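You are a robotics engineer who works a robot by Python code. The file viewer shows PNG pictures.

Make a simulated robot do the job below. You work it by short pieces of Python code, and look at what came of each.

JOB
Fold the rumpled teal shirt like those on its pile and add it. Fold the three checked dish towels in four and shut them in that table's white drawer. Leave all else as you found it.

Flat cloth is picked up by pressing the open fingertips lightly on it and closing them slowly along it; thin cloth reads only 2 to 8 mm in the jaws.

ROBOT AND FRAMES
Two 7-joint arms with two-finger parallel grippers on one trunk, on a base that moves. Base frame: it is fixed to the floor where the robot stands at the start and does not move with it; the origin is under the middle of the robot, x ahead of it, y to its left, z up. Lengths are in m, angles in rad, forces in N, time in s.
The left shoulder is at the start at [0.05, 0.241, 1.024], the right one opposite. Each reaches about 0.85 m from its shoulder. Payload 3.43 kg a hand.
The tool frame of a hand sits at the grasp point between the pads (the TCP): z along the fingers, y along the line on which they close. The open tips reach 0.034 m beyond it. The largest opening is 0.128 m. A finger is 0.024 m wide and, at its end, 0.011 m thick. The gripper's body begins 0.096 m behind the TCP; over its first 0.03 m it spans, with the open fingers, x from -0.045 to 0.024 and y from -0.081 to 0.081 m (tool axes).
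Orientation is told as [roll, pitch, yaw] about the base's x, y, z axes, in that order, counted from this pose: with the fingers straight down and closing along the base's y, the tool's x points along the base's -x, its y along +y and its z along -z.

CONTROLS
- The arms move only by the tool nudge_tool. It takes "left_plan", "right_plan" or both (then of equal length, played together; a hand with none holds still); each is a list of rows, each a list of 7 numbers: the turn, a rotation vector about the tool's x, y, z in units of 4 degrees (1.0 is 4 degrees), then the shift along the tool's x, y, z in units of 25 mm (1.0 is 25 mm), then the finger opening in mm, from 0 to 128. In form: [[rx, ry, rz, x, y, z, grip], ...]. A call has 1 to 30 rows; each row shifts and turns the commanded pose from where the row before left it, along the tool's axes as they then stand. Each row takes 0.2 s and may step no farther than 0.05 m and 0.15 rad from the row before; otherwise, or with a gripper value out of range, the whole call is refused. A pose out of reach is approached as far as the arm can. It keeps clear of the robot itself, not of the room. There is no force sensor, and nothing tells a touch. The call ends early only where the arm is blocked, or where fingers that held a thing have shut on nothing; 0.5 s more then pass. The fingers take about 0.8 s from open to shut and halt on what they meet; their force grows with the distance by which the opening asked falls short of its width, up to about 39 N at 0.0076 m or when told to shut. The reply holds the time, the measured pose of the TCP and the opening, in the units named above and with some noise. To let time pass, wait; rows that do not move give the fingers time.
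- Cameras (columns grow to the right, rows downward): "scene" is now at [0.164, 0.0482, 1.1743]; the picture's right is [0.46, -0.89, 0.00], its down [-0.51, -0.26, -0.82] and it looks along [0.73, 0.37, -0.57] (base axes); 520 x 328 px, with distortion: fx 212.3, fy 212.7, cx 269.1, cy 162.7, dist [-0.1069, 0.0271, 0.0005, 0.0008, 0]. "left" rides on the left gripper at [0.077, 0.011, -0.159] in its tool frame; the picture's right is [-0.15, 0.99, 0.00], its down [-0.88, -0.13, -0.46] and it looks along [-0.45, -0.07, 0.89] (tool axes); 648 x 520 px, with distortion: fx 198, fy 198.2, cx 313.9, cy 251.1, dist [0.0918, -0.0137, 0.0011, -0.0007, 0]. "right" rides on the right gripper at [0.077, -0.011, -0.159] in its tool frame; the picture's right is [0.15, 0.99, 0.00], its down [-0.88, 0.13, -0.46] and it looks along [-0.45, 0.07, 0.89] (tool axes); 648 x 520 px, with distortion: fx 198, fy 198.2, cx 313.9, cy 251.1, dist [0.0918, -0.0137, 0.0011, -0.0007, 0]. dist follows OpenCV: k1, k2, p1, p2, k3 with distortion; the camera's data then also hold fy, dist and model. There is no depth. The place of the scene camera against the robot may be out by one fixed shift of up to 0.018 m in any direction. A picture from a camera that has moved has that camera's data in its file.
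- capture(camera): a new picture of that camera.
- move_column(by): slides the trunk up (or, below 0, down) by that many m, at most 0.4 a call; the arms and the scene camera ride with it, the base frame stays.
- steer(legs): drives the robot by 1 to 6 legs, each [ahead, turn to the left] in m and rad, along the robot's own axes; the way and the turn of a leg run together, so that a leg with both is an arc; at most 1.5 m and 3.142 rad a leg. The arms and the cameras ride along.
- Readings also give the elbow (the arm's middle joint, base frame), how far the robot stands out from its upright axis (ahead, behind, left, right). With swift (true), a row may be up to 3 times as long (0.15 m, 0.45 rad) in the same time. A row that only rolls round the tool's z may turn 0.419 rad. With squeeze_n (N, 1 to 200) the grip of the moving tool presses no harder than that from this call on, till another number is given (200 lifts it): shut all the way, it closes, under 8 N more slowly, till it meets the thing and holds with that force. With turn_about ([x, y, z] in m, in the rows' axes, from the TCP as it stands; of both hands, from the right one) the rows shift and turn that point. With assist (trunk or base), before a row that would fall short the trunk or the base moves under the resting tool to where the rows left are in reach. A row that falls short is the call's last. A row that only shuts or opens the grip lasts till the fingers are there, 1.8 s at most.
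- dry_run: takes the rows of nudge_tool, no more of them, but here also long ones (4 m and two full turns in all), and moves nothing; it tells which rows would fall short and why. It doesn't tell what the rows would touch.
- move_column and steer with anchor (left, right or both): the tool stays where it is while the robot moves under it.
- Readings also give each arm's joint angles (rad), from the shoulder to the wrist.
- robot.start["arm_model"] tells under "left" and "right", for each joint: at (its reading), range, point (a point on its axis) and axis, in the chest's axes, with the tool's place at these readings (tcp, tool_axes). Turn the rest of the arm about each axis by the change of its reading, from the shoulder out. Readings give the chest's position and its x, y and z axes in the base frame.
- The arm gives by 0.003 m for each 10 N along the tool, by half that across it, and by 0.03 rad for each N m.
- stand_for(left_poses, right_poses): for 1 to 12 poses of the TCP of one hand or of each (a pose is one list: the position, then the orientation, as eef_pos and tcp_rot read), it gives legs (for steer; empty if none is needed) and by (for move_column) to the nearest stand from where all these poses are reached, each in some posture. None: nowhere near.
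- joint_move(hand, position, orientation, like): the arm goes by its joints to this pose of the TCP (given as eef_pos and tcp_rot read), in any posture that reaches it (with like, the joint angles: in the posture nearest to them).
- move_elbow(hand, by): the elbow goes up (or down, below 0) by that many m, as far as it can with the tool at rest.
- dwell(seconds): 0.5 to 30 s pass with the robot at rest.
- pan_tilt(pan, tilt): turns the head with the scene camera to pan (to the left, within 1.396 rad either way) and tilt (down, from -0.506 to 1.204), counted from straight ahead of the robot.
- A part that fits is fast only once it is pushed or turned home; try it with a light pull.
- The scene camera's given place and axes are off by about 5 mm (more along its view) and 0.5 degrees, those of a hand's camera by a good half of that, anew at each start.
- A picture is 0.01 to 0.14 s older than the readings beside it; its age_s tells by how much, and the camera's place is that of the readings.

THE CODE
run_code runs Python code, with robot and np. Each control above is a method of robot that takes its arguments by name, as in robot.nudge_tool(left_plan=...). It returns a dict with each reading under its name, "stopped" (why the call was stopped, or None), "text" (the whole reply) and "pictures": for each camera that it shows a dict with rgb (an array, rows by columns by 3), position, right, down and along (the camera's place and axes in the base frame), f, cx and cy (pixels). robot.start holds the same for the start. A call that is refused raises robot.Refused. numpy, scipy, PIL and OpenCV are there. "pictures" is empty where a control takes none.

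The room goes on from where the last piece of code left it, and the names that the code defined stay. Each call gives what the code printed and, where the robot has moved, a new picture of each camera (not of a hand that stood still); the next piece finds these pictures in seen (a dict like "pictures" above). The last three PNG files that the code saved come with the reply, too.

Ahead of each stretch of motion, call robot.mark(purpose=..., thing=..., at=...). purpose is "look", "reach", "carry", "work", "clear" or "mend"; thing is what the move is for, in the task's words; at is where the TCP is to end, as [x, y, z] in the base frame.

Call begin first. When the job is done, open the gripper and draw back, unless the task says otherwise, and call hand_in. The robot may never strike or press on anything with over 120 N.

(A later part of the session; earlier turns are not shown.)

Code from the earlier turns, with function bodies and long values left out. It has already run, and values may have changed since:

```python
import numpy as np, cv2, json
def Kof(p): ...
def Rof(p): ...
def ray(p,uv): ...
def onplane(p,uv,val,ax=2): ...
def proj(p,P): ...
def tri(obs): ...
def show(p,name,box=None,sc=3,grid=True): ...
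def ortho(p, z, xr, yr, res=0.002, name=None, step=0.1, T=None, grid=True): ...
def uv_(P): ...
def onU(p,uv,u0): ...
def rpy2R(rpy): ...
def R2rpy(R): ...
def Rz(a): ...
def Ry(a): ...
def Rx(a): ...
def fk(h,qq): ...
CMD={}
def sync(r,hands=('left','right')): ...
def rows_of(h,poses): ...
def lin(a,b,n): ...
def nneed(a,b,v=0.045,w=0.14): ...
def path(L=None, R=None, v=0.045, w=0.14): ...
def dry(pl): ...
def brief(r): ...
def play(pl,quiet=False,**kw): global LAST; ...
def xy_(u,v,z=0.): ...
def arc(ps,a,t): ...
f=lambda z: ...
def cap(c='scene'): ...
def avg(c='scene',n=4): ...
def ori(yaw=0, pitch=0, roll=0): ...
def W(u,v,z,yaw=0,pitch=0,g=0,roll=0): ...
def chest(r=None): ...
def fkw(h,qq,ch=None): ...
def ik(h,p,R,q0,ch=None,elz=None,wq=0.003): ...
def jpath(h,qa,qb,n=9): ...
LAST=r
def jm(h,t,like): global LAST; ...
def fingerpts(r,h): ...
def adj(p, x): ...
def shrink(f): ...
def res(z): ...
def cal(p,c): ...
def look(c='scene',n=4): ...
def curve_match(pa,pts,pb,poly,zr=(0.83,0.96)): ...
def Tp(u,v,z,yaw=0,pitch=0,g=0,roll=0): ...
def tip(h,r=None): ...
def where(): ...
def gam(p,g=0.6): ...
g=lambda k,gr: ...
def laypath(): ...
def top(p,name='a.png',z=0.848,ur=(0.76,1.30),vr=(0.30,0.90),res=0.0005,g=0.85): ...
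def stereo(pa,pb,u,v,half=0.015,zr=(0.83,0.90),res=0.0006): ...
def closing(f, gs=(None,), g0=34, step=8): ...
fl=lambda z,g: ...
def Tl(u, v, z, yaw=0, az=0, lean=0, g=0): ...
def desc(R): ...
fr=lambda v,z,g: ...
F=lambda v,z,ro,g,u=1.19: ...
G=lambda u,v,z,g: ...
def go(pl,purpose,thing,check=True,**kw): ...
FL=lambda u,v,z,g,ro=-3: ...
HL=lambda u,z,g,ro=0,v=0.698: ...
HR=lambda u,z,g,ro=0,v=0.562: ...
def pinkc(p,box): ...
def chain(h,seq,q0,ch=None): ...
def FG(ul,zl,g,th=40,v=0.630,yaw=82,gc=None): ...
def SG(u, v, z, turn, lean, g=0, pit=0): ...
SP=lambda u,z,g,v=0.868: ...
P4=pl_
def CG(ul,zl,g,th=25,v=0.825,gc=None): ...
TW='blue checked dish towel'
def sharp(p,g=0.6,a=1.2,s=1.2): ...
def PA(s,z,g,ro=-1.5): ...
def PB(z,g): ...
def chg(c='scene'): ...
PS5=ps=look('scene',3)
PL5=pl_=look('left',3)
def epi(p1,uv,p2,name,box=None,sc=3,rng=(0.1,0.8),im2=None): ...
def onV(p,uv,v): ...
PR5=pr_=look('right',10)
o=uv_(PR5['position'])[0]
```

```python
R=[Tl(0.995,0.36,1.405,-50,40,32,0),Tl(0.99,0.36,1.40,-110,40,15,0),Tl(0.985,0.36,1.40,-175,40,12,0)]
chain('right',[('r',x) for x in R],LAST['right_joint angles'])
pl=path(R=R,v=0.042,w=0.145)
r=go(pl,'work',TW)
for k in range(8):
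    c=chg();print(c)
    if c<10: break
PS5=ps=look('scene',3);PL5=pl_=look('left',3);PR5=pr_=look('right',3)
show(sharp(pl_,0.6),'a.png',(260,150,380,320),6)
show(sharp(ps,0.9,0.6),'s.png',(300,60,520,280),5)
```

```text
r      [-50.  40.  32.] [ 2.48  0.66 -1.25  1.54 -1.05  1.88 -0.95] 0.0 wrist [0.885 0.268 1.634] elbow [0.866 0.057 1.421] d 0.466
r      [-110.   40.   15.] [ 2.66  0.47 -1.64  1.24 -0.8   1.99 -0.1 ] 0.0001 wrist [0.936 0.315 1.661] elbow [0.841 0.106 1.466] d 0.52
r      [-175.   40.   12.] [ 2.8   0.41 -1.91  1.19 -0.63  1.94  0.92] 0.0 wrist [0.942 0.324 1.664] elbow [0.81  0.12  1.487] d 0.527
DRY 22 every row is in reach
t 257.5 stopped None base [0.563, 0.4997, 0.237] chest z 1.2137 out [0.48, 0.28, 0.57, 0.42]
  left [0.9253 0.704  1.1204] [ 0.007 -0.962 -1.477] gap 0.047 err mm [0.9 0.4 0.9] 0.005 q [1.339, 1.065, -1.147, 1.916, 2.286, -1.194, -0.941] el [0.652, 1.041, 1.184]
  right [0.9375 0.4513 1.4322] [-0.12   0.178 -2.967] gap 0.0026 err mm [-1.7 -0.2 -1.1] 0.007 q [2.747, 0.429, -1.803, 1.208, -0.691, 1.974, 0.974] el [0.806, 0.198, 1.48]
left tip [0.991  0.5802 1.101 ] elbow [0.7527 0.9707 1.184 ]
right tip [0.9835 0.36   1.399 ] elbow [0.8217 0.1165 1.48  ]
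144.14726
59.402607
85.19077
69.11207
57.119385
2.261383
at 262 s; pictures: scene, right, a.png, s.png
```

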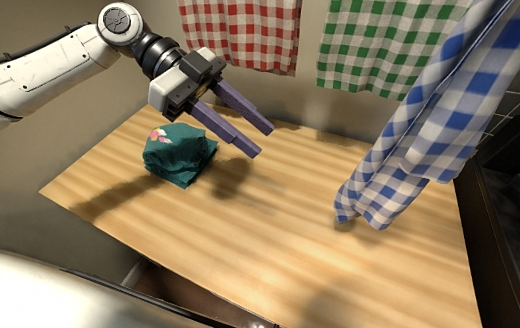

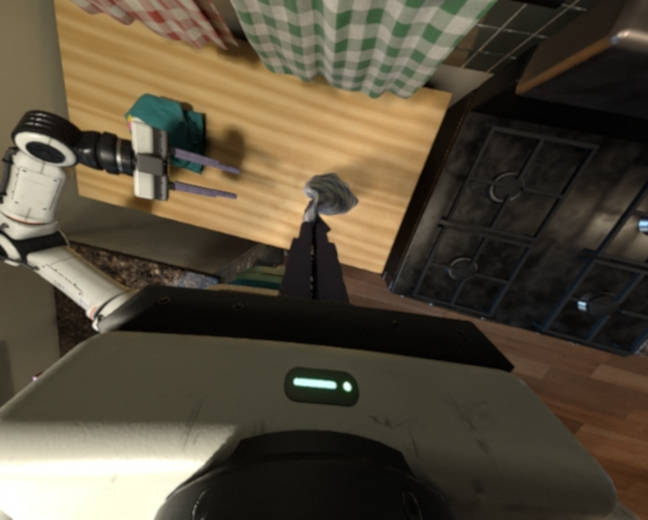

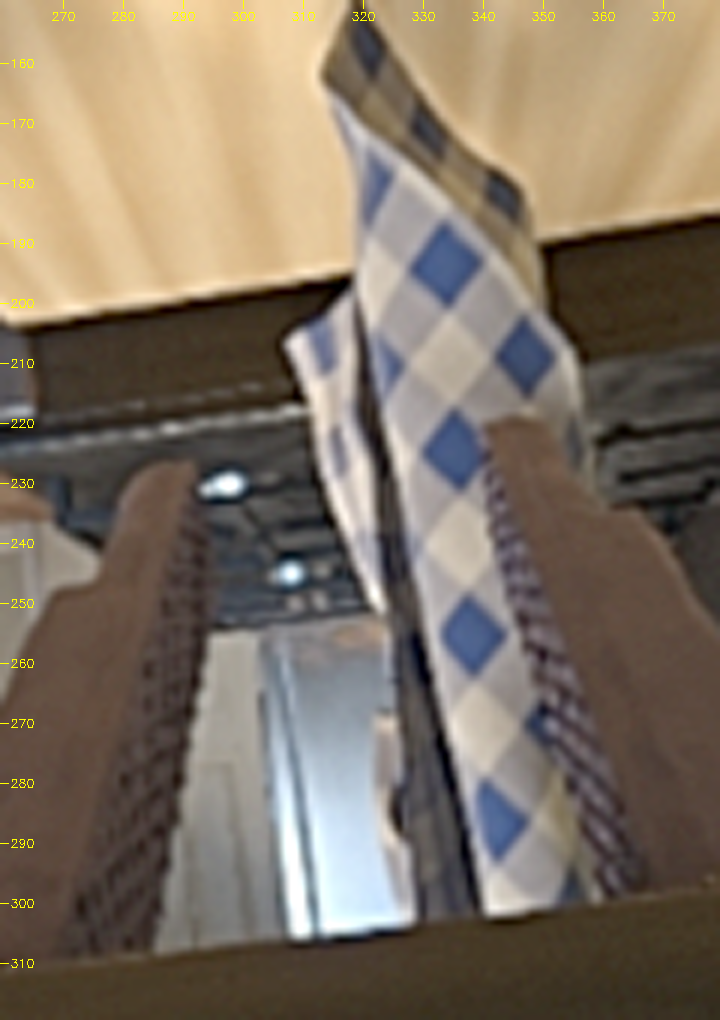

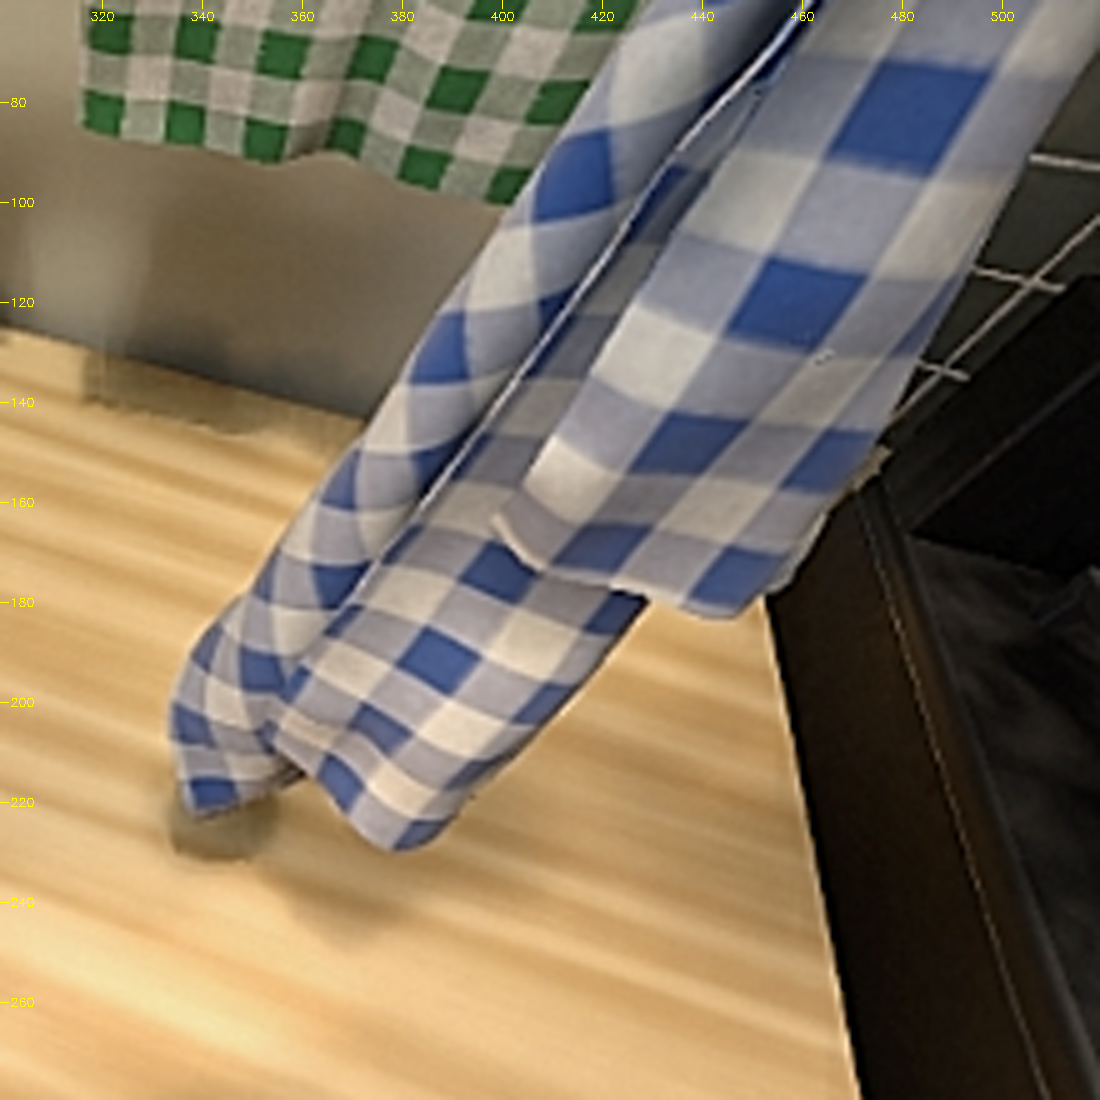

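```python
PS5=ps=look('scene',6);PL5=pl_=look('left',10);PR5=pr_=look('right',6)
show(sharp(pl_,0.5,0.8),'a.png',(295,235,365,310),14)
show(sharp(pr_,0.5,0.8),'b.png',(285,160,375,240),11)
for nm,a,b in [('D',(326,268),(398.5,163.5)),('D2',(322,268),(406,173)),('B',(307,207),(352,206)),('low',(319,149),(339,222))]:
    X,e=tri([(PL5,np.array(a,float)),(PS5,np.array(b,float))]);print(nm,uv_(X).round(3),e,'right px',proj(PR5,X).round(0))
for q in [(398.5,163.5),(406,173),(410,146),(432,107),(386,158),(392,150),(410,127)]:
    print(q)
    o=uv_(PS5['position'])[0];d=uv_(PS5['position']+ray(PS5,np.array(q,float))[0])[0]-o
    for u in (0.96,0.98,1.0,1.02,1.04):
        X=o+d*(u-o[0])/d[0];print('   ',X.round(3),proj(PL5,xy_(*X))[0].round(1),proj(PR5,xy_(*X))[0].round(1))
```

```text
D [[0.993 0.379 1.127]] [array([0.2, 0.2]), array([-0.1,  0.4])] right px [[315. 206.]]
D2 [[0.983 0.367 1.125]] [array([-0.3, -0.2]), array([ 0.2, -0.5])] right px [[319. 211.]]
B [[0.976 0.41  1.01 ]] [array([2.2, 1.3]), array([-1.5,  2.3])] right px [[307. 206.]]
low [[1.01  0.407 0.891]] [array([-0.5, -0.3]), array([ 0.3, -0.4])] right px [[314. 195.]]
(398.5, 163.5)
    [0.96  0.392 1.158] [311.5 286. ] [304.6 219.6]
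    [0.98  0.384 1.14 ] [320.7 275.2] [311.  210.9]
    [1.    0.376 1.121] [329.5 264.8] [317.1 202.7]
    [1.02  0.368 1.103] [337.8 255. ] [322.9 194.8]
    [1.04  0.36  1.085] [345.9 245.5] [328.4 187.3]
(406, 173)
    [0.96  0.378 1.146] [311.4 279.9] [311.2 220.5]
    [0.98  0.369 1.127] [320.2 269. ] [317.9 212.2]
    [1.    0.359 1.107] [328.6 258.8] [324.3 204.2]
    [1.02  0.35  1.088] [336.5 249.1] [330.3 196.7]
    [1.04  0.341 1.068] [344.1 239.8] [336.1 189.4]
(410, 146)
    [0.96  0.393 1.187] [313.4 301.6] [302.7 221.2]
    [0.98  0.385 1.172] [322.9 291.7] [309.4 212.1]
    [1.    0.377 1.156] [331.9 282.2] [315.8 203.3]
    [1.02  0.369 1.141] [340.6 273.3] [322.  194.8]
    [1.04  0.361 1.125] [348.9 264.6] [328.  186.6]
(432, 107)
    [0.96  0.395 1.237] [316.8 329.8] [297.5 224.3]
    [0.98  0.388 1.226] [326.8 321.5] [304.7 214.2]
    [1.    0.38  1.216] [336.4 313.6] [311.8 204.3]
    [1.02  0.372 1.205] [345.7 306.2] [318.7 194.5]
    [1.04  0.364 1.195] [354.5 299. ] [325.5 184.8]
(386, 158)
    [0.96  0.408 1.161] [310.9 288.1] [297.5 217.9]
    [0.98  0.402 1.143] [320.5 276.9] [303.4 209.1]
    [1.    0.395 1.125] [329.7 266.1] [309.  200.7]
    [1.02  0.389 1.107] [338.5 255.8] [314.4 192.6]
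    [1.04  0.383 1.089] [347.  245.9] [319.6 184.9]
(392, 150)
    [0.96  0.407 1.175] [311.9 295.9] [296.9 218.8]
    [0.98  0.401 1.159] [321.6 285.2] [303.  209.7]
    [1.    0.394 1.142] [330.9 274.9] [308.8 201.1]
    [1.02  0.387 1.125] [339.8 265.1] [314.4 192.7]
    [1.04  0.381 1.109] [348.5 255.7] [319.8 184.7]
(410, 127)
    [0.96  0.403 1.21 ] [314.5 315.4] [295.9 221.4]
    [0.98  0.396 1.197] [324.5 306.1] [302.4 211.7]
    [1.    0.389 1.184] [334.1 297.1] [308.8 202.3]
    [1.02  0.382 1.171] [343.3 288.6] [314.9 193.2]
    [1.04  0.375 1.158] [352.1 280.4] [320.9 184.3]
at 262 s; pictures: a.png, b.png
```

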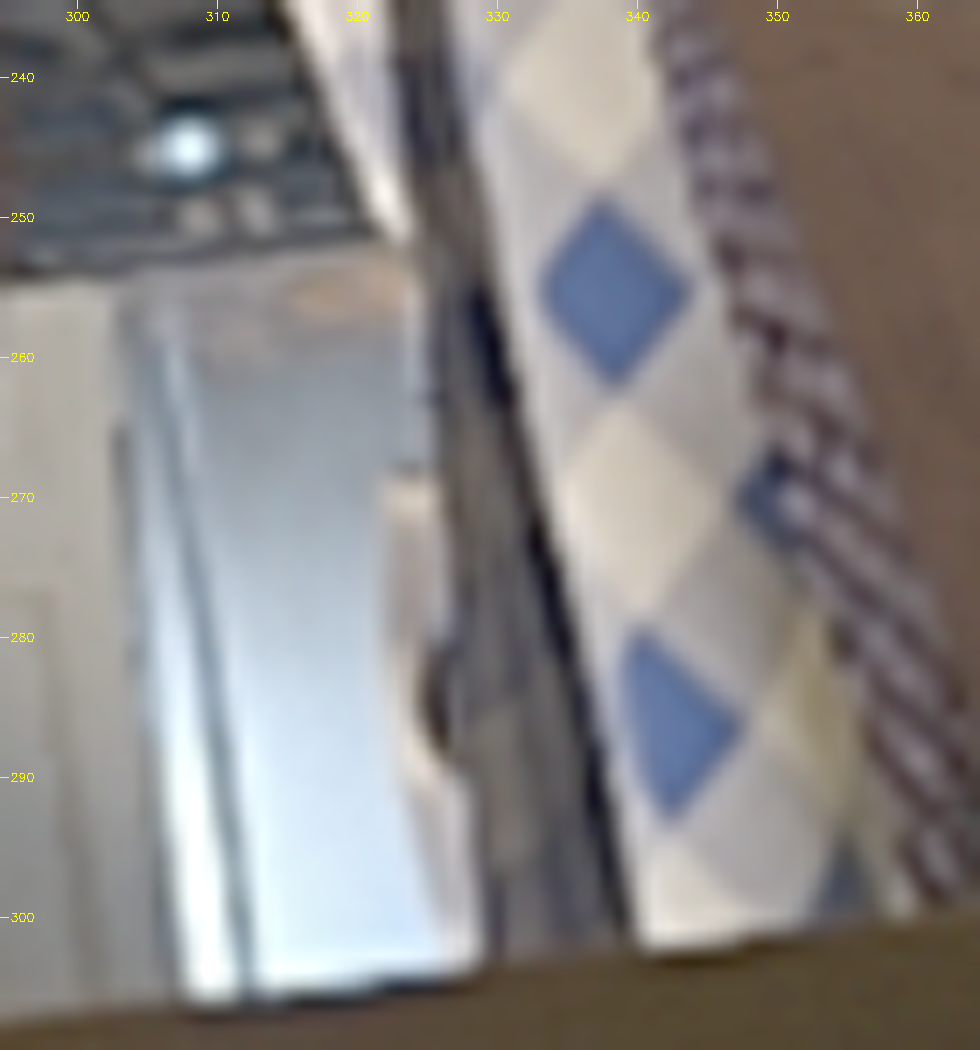

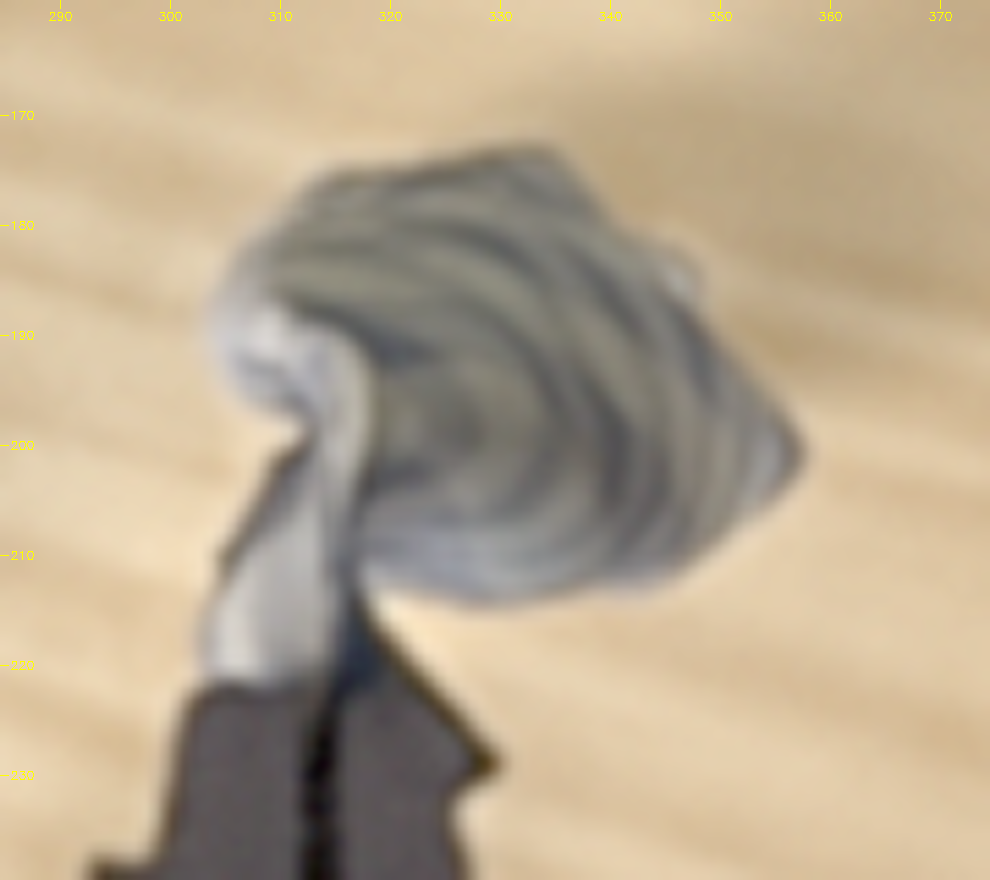

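```python
L=[Tp(0.965,0.49,1.085,-90,90,42,0),Tp(0.955,0.425,1.088,-90,112,40,0),Tp(0.957,0.388,1.102,-90,115,40,0),Tp(0.985,0.386,1.103,-90,115,40,0)]
chain('left',[('l',x) for x in L],LAST['left_joint angles'])
pl=path(L=L,v=[0.04,0.03,0.02,0.01],w=0.145)
r=go(pl,'reach',TW)
def still(n=8,th=10):
    for k in range(n):
        c=chg()
        if c<th: break
    print('still after',k,round(float(c),1))
still()
PS5=ps=look('scene',3);PL5=pl_=look('left',4)
show(sharp(pl_,0.5,0.8),'a.png',(260,160,380,310),7)
show(sharp(ps,0.9,0.6),'s.png',(320,90,500,250),6)
```

```text
l      [-90. -90.  90.] [ 0.72  0.94 -0.95  1.97  2.61 -0.85 -1.48] 0.0001 wrist [0.965 0.76  1.085] elbow [0.729 0.946 1.074] d 0.37
l      [-90. -90. 112.] [ 0.43  0.61 -0.88  1.85  2.73 -0.86 -1.81] 0.0 wrist [0.955 0.675 0.987] elbow [0.724 0.867 0.979] d 0.4
l      [-90. -90. 115.] [ 0.44  0.49 -0.91  1.83  2.71 -0.8  -1.83] 0.0 wrist [0.957 0.633 0.988] elbow [0.738 0.837 0.965] d 0.405
l      [-90. -90. 115.] [ 0.5   0.44 -0.91  1.72  2.72 -0.84 -1.81] 0.0 wrist [0.985 0.631 0.989] elbow [0.758 0.826 0.968] d 0.427
DRY 13 every row is in reach
t 264.9 stopped None base [0.5629, 0.4997, 0.237] chest z 1.2143 out [0.45, 0.28, 0.4, 0.42]
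  left [0.9395 0.5137 1.0898] [ 3.136 -1.134  1.669] gap 0.04 err mm [1.  0.6 1.2] 0.007 q [0.38, 0.326, -0.712, 1.716, 2.456, -0.942, -1.621] el [0.655, 0.861, 0.943]
  right [0.9376 0.451  1.4322] [-0.119  0.18  -2.964] gap 0.0026 err mm [-1.6 -0.5 -1.1] 0.009 q [2.747, 0.431, -1.803, 1.211, -0.693, 1.972, 0.97] el [0.806, 0.197, 1.48]
left tip [0.9858 0.3865 1.1042] elbow [0.7377 0.7913 0.943 ]
right tip [0.9837 0.3596 1.399 ] elbow [0.8216 0.1156 1.48  ]
still after 1 2.0
at 266 s; pictures: scene, left, a.png, s.png
```

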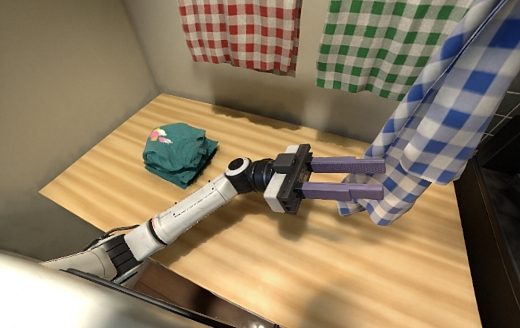

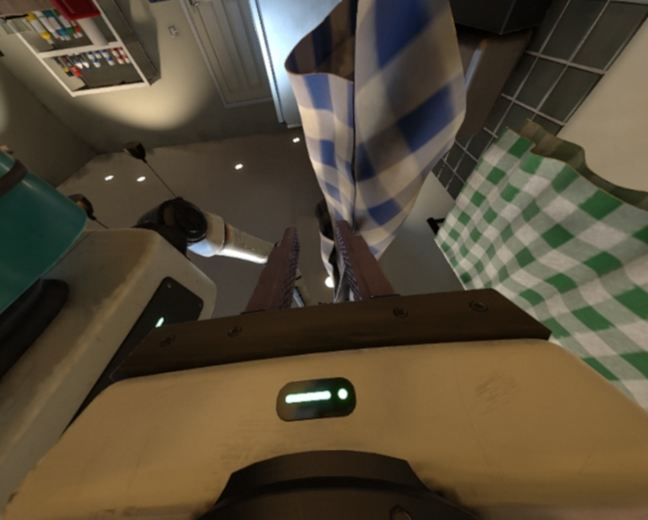

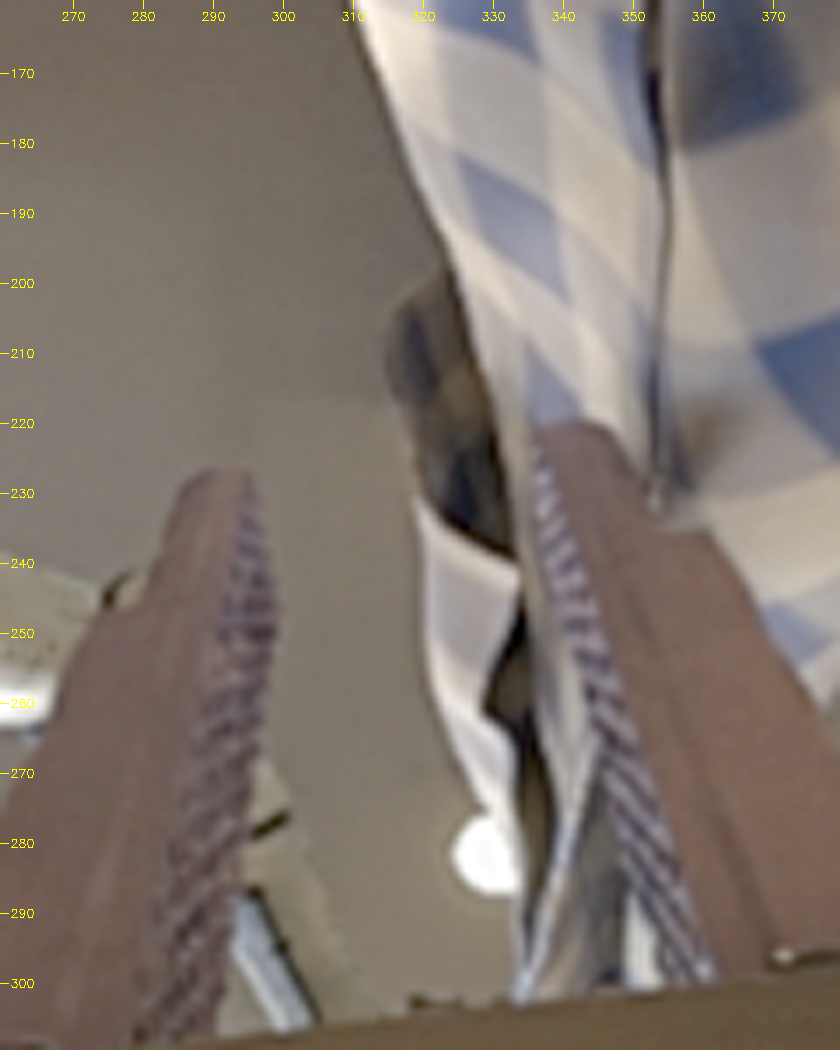

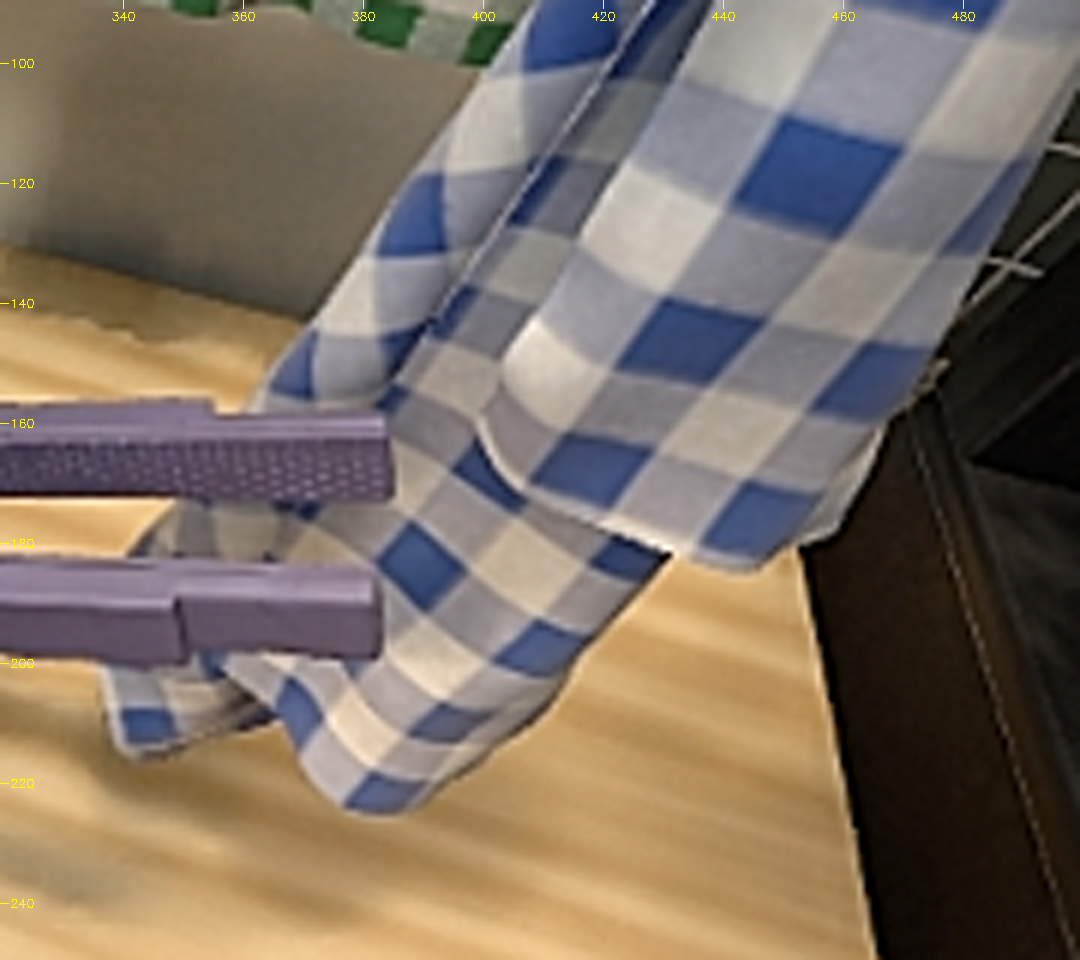

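```python
X,e=tri([(PL5,np.array([333.5,241.])),(PS5,np.array([399,160.]))]);print(uv_(X),e)
L=[Tp(0.993,0.378,1.112,-90,115,40,0),Tp(0.992,0.366,1.130,-90,115,40,0),Tp(0.987,0.352,1.148,-90,115,40,0)]
pl=path(L=L,v=0.012,w=0.145)
r=go(pl,'reach',TW)
still()
PS5=ps=look('scene',3);PL5=pl_=look('left',4)
show(sharp(pl_,0.5,0.8),'a.png',(260,140,380,310),6)
show(sharp(ps,0.9,0.6),'s.png',(320,90,500,250),6)
```

```text
[[1.0021 0.3783 1.1274]] [array([-0.5, -0.4]), array([-0.2, -0.4])]
DRY 6 every row is in reach
t 267.8 stopped None base [0.563, 0.4997, 0.237] chest z 1.2146 out [0.45, 0.28, 0.38, 0.42]
  left [0.944  0.4799 1.1357] [ 3.138 -1.134  1.67 ] gap 0.04 err mm [0.1 0.5 2.1] 0.004 q [0.471, 0.278, -0.77, 1.784, 2.403, -0.794, -1.515] el [0.683, 0.852, 0.952]
  right [0.9375 0.4512 1.4324] [-0.119  0.18  -2.964] gap 0.0026 err mm [-1.7 -0.3 -0.9] 0.009 q [2.747, 0.431, -1.803, 1.213, -0.693, 1.972, 0.97] el [0.806, 0.197, 1.48]
left tip [0.987  0.3525 1.1501] elbow [0.7646 0.7796 0.952 ]
right tip [0.9836 0.3598 1.3992] elbow [0.8216 0.1156 1.48  ]
still after 2 2.0
at 269 s; pictures: scene, left, a.png, s.png
```

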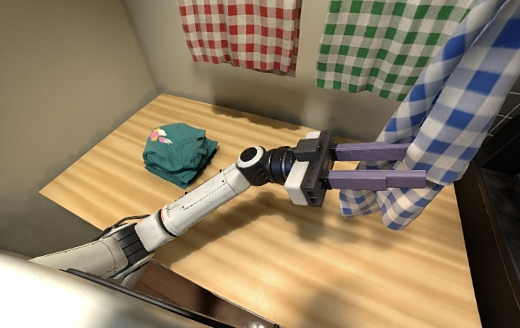

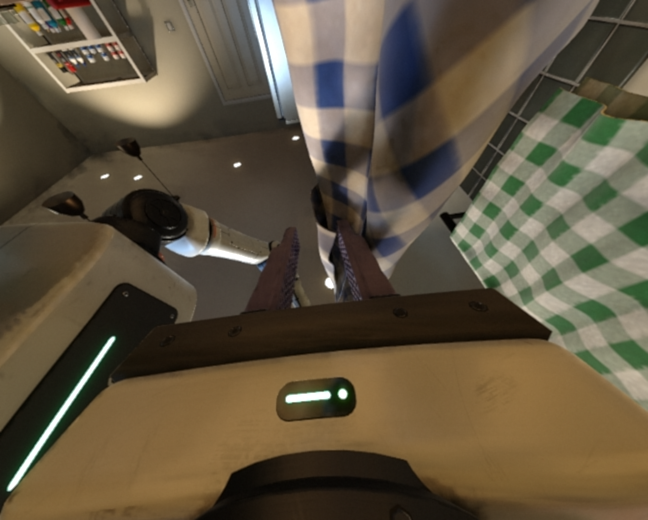

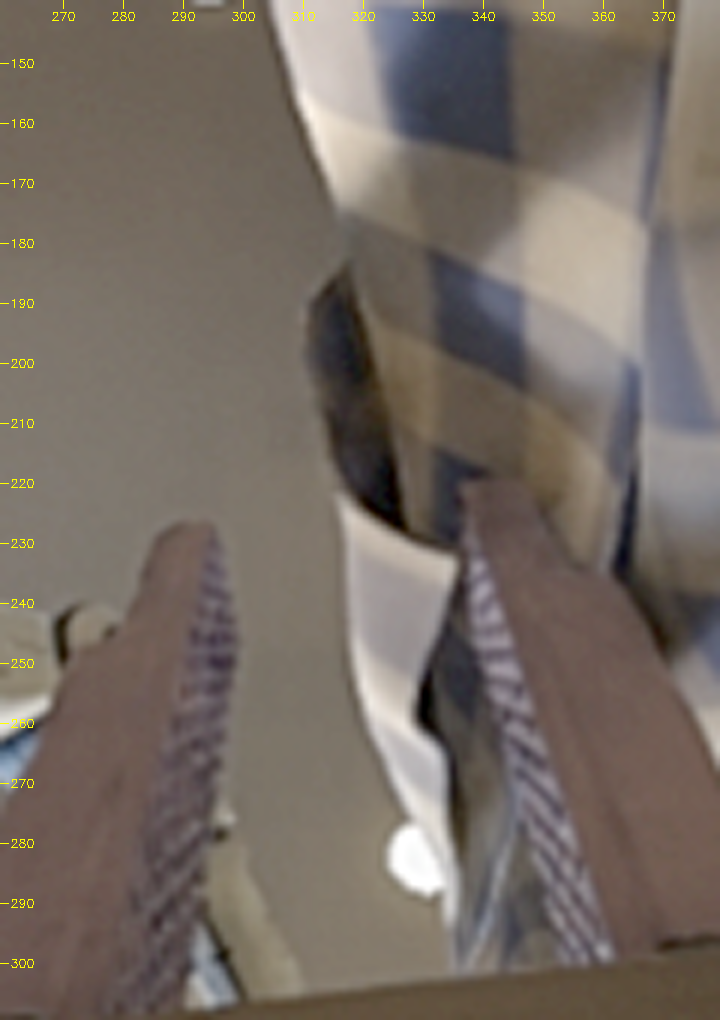

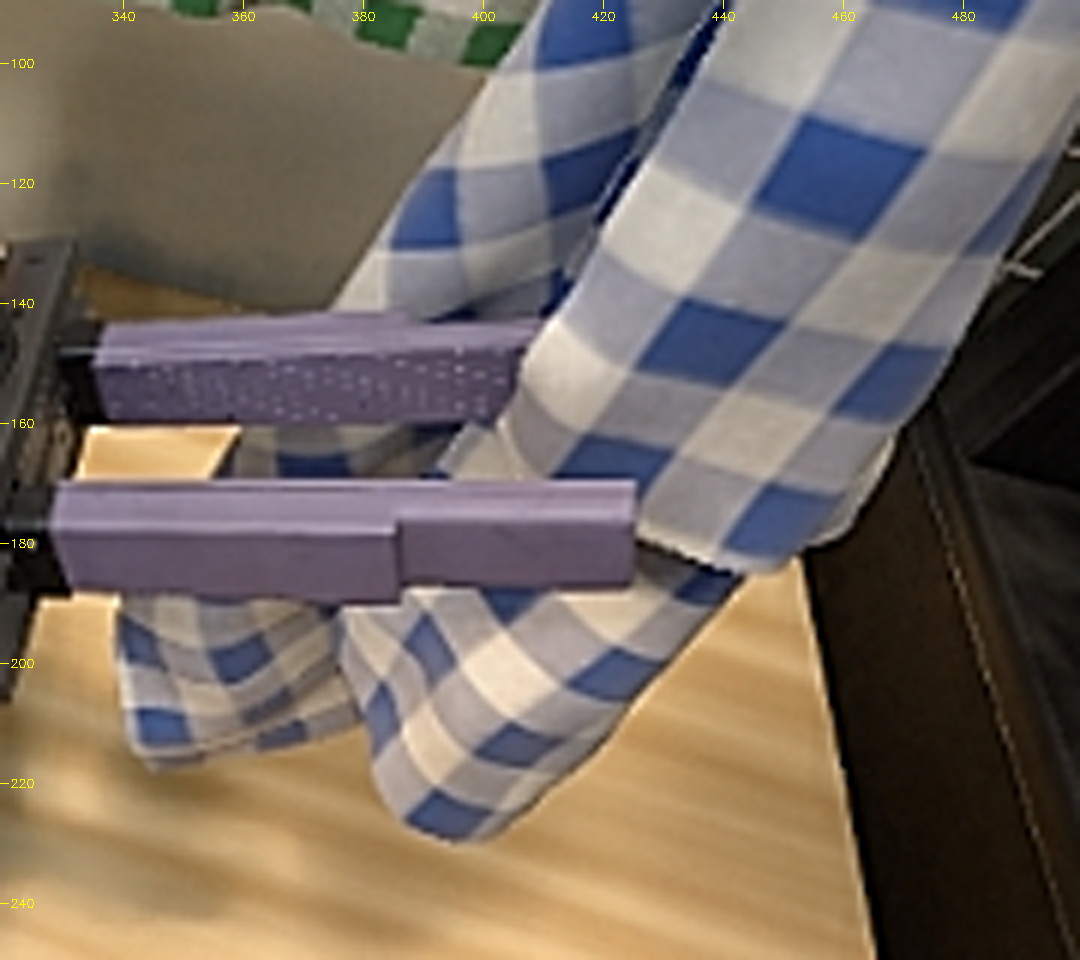

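```python
L=[Tp(0.986,0.349,1.147,-90,115,28,0),Tp(0.985,0.347,1.147,-90,115,16,0),Tp(0.984,0.347,1.147,-90,115,0,0),Tp(0.984,0.347,1.147,-90,115,0,0)]
pl=path(L=L,v=0.012,w=0.145)
r=go(pl,'reach',TW)
PS5=ps=look('scene',3);PL5=pl_=look('left',4)
show(sharp(pl_,0.5,0.8),'a.png',(260,140,380,310),6)
show(sharp(ps,0.9,0.6),'s.png',(320,90,500,250),6)
```

```text
DRY 4 every row is in reach
t 270.4 stopped None base [0.5629, 0.4997, 0.237] chest z 1.2146 out [0.45, 0.28, 0.38, 0.42]
  left [0.9426 0.4748 1.1339] [ 3.138 -1.134  1.67 ] gap 0.002 err mm [1.2 0.6 1.3] 0.004 q [0.464, 0.267, -0.777, 1.784, 2.393, -0.789, -1.518] el [0.682, 0.848, 0.95]
  right [0.9374 0.4511 1.4322] [-0.119  0.18  -2.964] gap 0.0026 err mm [-1.8 -0.4 -1.1] 0.009 q [2.747, 0.431, -1.803, 1.213, -0.693, 1.972, 0.972] el [0.806, 0.197, 1.48]
left tip [0.9851 0.3475 1.1483] elbow [0.7633 0.7757 0.95  ]
right tip [0.9835 0.3598 1.399 ] elbow [0.8216 0.1156 1.48  ]
at 272 s; pictures: scene, left, a.png, s.png
```

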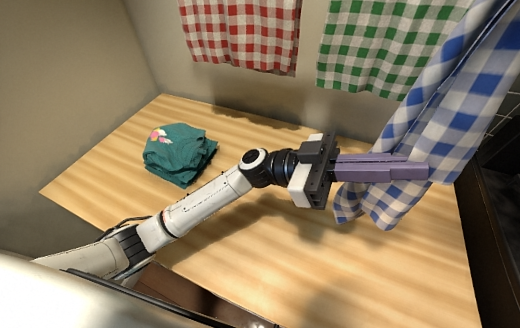

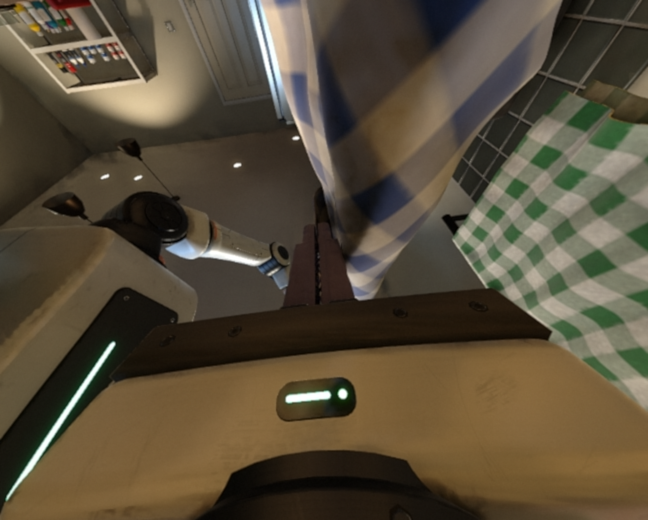

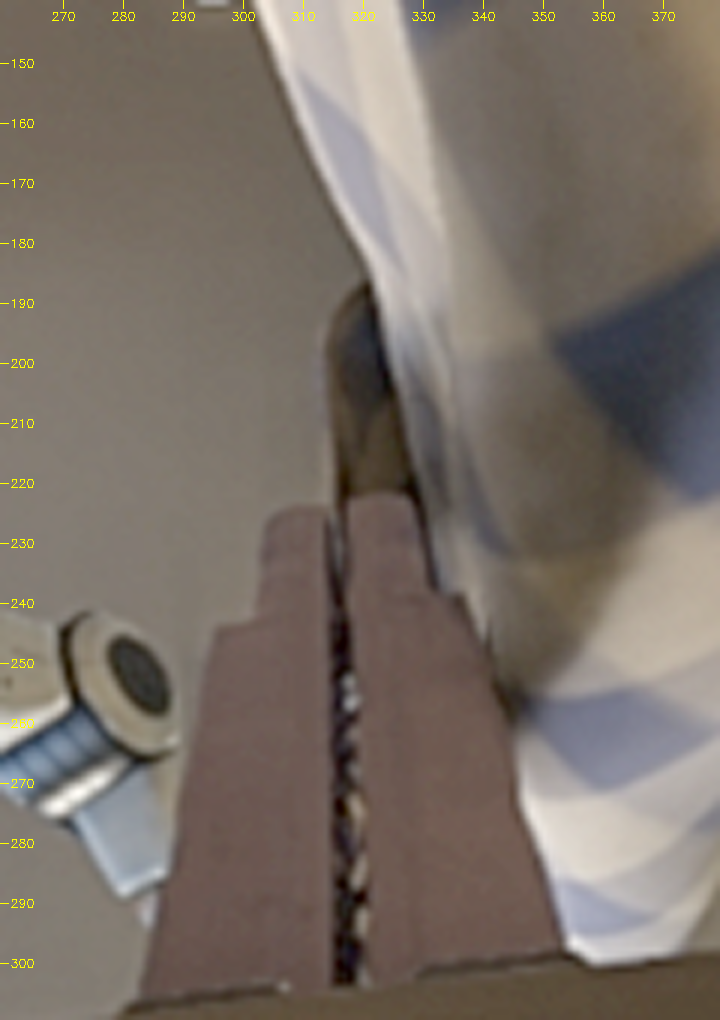

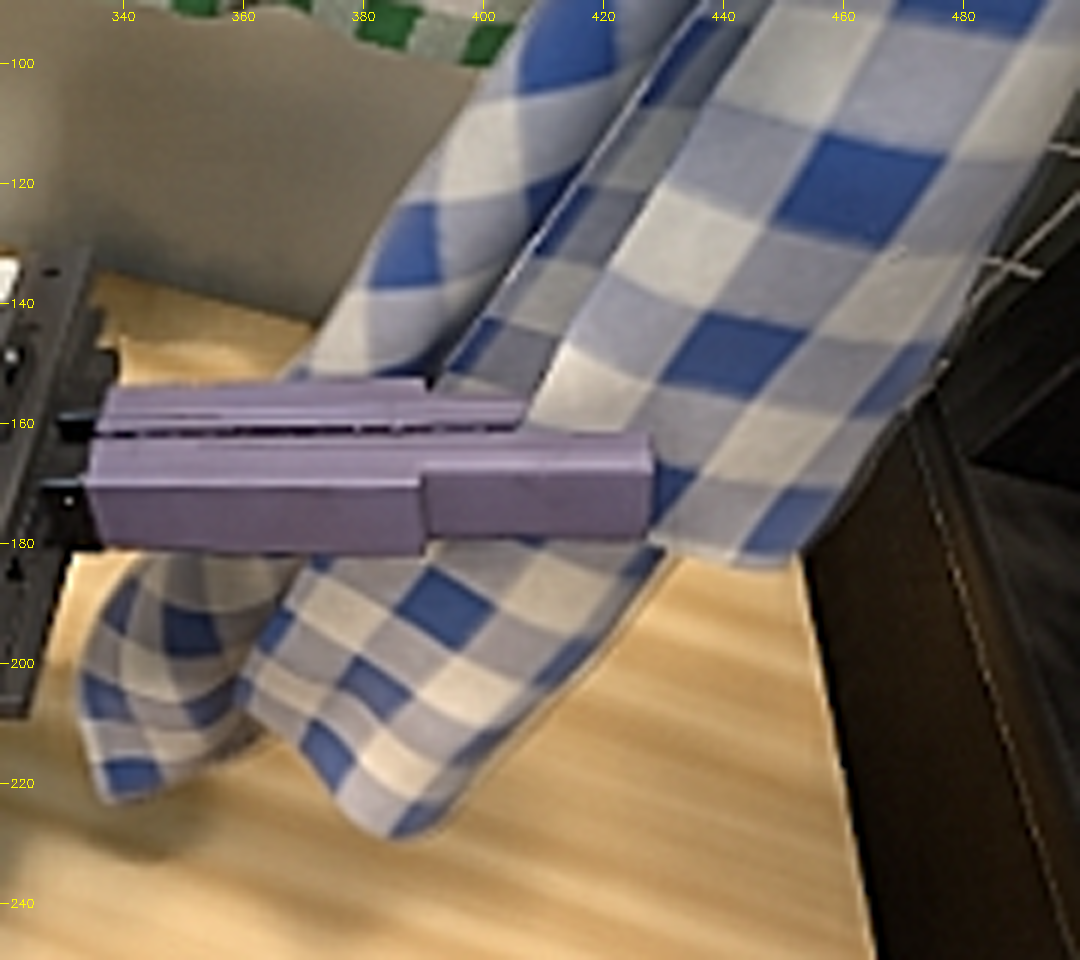

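```python
PR6=look('right',4);PL6=look('left',4)
show(gam(PR6,0.5),'a.png',(380,0,648,260),4)
show(gam(P4,0.5),'b.png',None,1)
o=uv_(PR6['position'])[0];print(o)
for q in [(520,88),(555,30),(648,125)]:
    d=uv_(PR6['position']+ray(PR6,np.array(q,float))[0])[0]-o
    print(q,[ (o+d*(z-o[2])/d[2]).round(2).tolist() for z in (1.5,1.45,1.4,1.3)])
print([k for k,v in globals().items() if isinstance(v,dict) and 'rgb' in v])
```

```text
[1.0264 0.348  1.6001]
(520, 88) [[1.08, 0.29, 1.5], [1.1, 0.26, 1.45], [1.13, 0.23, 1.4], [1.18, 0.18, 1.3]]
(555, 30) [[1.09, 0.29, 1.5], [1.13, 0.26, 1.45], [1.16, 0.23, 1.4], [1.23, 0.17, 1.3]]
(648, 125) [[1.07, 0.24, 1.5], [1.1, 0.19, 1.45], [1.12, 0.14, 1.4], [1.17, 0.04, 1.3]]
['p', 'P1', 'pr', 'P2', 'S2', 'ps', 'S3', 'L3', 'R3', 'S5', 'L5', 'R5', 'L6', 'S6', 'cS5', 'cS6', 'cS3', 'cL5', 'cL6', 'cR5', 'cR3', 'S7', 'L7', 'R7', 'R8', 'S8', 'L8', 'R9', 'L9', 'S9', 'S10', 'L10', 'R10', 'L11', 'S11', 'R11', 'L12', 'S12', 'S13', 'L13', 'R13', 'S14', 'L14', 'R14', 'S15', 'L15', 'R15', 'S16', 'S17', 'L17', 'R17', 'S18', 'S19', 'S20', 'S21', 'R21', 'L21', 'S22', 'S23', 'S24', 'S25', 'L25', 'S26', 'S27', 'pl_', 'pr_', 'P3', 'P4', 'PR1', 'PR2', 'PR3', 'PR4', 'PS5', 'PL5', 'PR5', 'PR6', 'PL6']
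at 272 s; pictures: a.png, b.png
```

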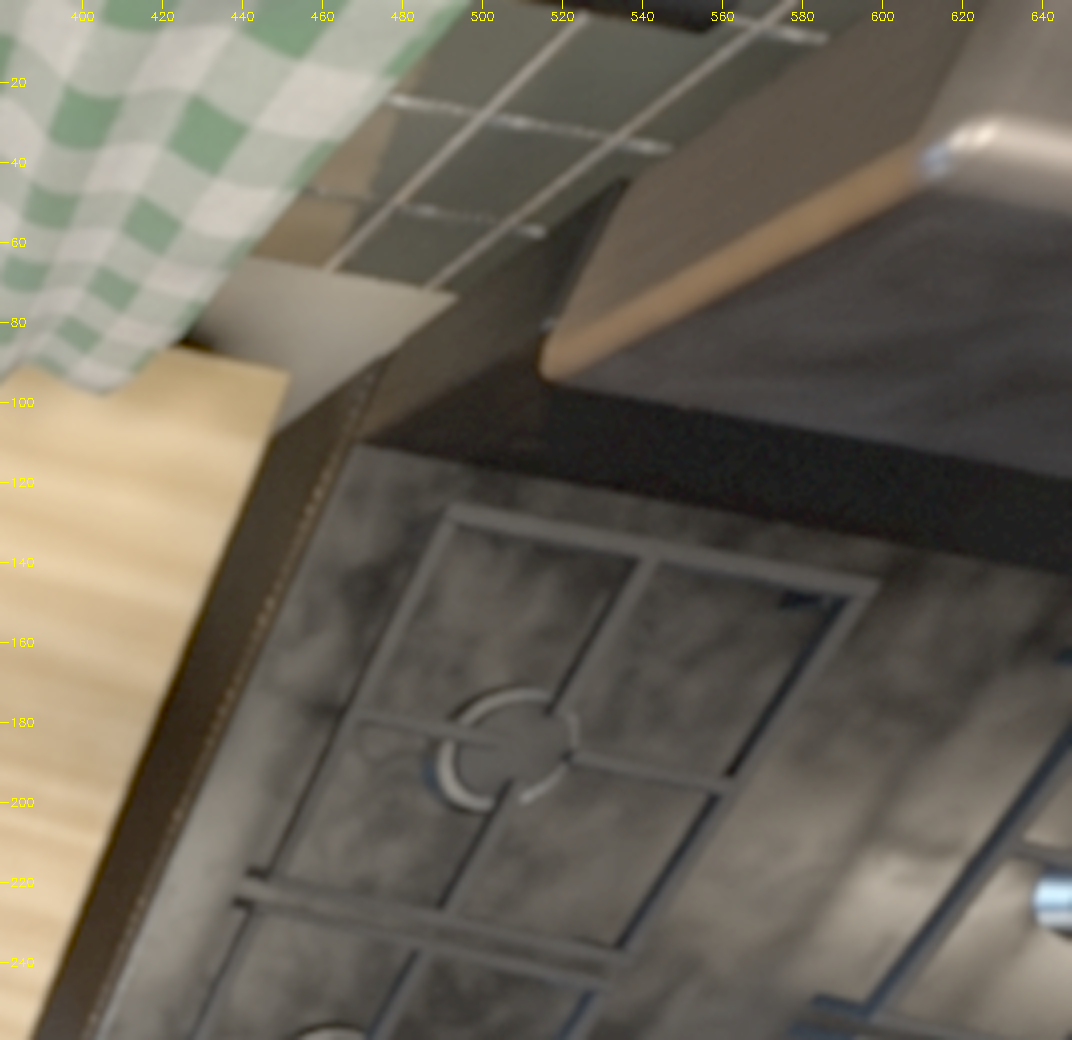

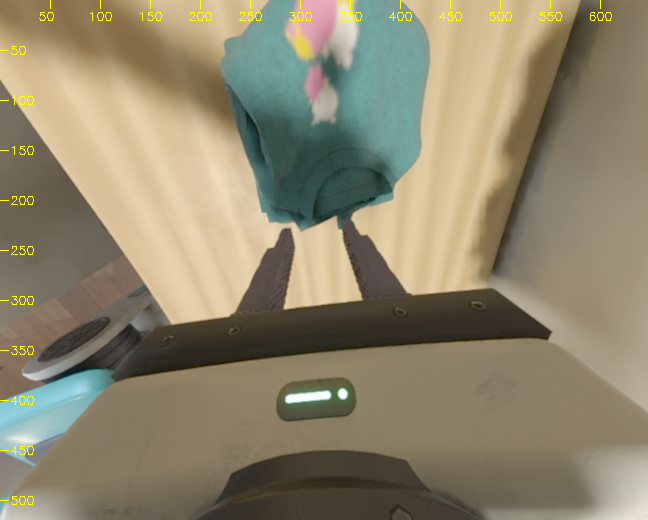

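```python
L=[Tp(0.985,0.40,1.165,-90,102,0,0),Tp(1.01,0.43,1.23,-90,78,0,0),Tp(1.04,0.42,1.30,-90,52,0,0),Tp(1.055,0.405,1.318,-90,42,0,0)]
R=[Tl(0.995,0.30,1.385,-140,35,12,0),Tl(1.02,0.235,1.365,-100,25,13,0),Tl(1.045,0.18,1.335,-65,15,14,0),Tl(1.055,0.158,1.318,-48,10,15,0)]
chain('left',[('l',x) for x in L],LAST['left_joint angles']);chain('right',[('r',x) for x in R],LAST['right_joint angles'])
pl=path(L=L,R=R,v=0.03,w=0.145)
r=go(pl,'work',TW)
still(10)
PS5=ps=look('scene',3);PL5=pl_=look('left',3);PR5=pr_=look('right',3)
show(ps,'s.png',None,2)
```

```text
l      [-90. -90. 102.] [ 0.65  0.54 -0.78  1.95  2.34 -0.74 -1.22] 0.0 wrist [0.985 0.664 1.109] elbow [0.78  0.859 1.006] d 0.375
l      [-90. -90.  78.] [ 1.22  0.65 -0.88  1.89  2.2  -0.94 -0.66] 0.0001 wrist [1.01  0.694 1.286] elbow [0.844 0.896 1.138] d 0.391
l      [-90. -90.  52.] [ 1.78  0.38 -1.02  1.43  2.14 -1.4  -0.45] 0.0001 wrist [1.04  0.633 1.466] elbow [0.896 0.825 1.285] d 0.488
l      [-90. -90.  42.] [ 1.95  0.19 -1.09  1.14  2.12 -1.58 -0.48] 0.0 wrist [1.055 0.586 1.519] elbow [0.901 0.768 1.336] d 0.536
r      [-140.   35.   12.] [ 2.77  0.58 -1.86  1.31 -0.74  1.99  0.28] 0.0001 wrist [0.949 0.268 1.649] elbow [0.815 0.072 1.464] d 0.508
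r      [-100.   25.   13.] [ 2.79  0.73 -1.93  1.38 -0.85  1.99 -0.55] 0.0001 wrist [0.965 0.209 1.628] elbow [0.809 0.033 1.441] d 0.496
r      [-65.  15.  14.] [ 2.74  0.87 -1.93  1.45 -0.99  1.99 -1.25] 0.0 wrist [0.982 0.163 1.597] elbow [0.811 0.001 1.41 ] d 0.482
r      [-48.  10.  15.] [ 2.71  0.94 -1.91  1.5  -1.07  1.98 -1.58] 0.0 wrist [0.986 0.146 1.579] elbow [ 0.812 -0.014  1.393] d 0.473
DRY 18 every row is in reach
t 276.4 stopped None base [0.5629, 0.4997, 0.237] chest z 1.2134 out [0.52, 0.28, 0.36, 0.55]
  left [1.007  0.5316 1.3448] [ 0.007 -0.735 -1.475] gap 0.002 err mm [-0.   0.7  1.5] 0.006 q [1.977, 0.202, -1.136, 1.133, 2.162, -1.559, -0.501] el [0.815, 0.856, 1.343]
  right [1.0244 0.2601 1.3503] [ 0.225 -0.141 -0.756] gap 0.0026 err mm [-1.1 -0.  -0.5] 0.005 q [2.669, 0.948, -1.838, 1.51, -1.098, 2.009, -1.559] el [0.815, 0.067, 1.386]
left tip [1.0552 0.4056 1.3196] elbow [0.8964 0.7704 1.343 ]
right tip [1.054  0.158  1.3175] elbow [ 0.8176 -0.0147  1.386 ]
still after 5 1.9
at 281 s; pictures: scene, right, left, s.png
```

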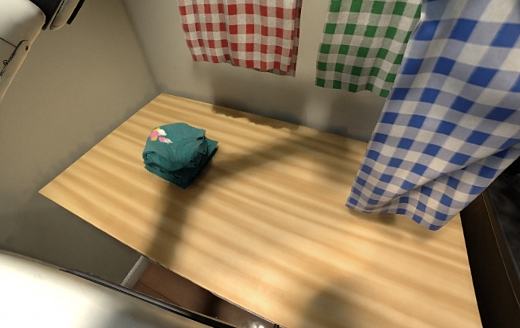

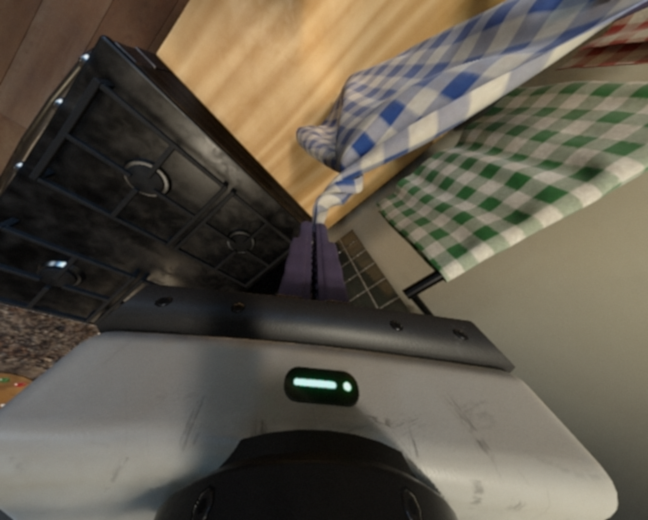

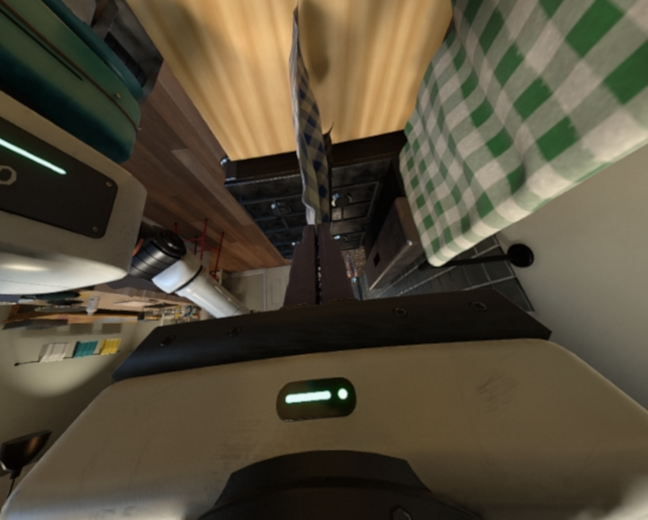

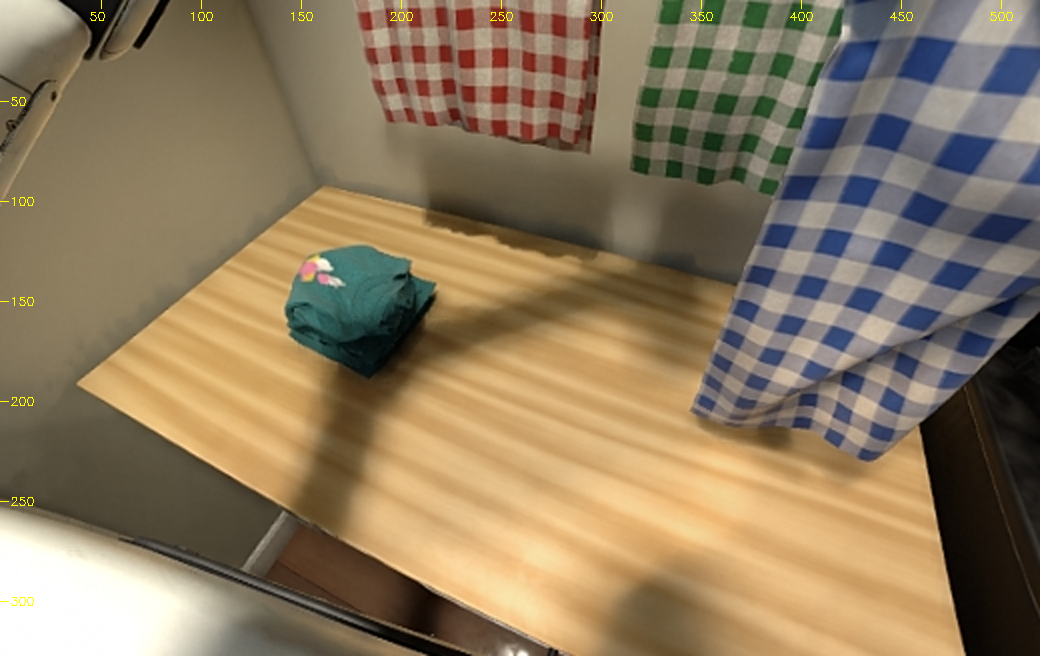

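```python
def head(pan,tilt,thing):
    global LAST
    robot.mark(purpose='look',thing=thing,at=[float(x) for x in CMD['right'][0]])
    r_=robot.pan_tilt(pan=pan,tilt=tilt);LAST=r_;return r_
r=head(-0.40,0.85,TW)
PS5=ps=look('scene',3)
show(ps,'s.png',None,2)
show(sharp(PR5,0.6,0.8),'b.png',(270,60,470,260),5)
show(sharp(PL5,0.6,0.8),'a.png',(260,0,380,240),4)
```

```text
at 282 s; pictures: scene, s.png, b.png, a.png
```

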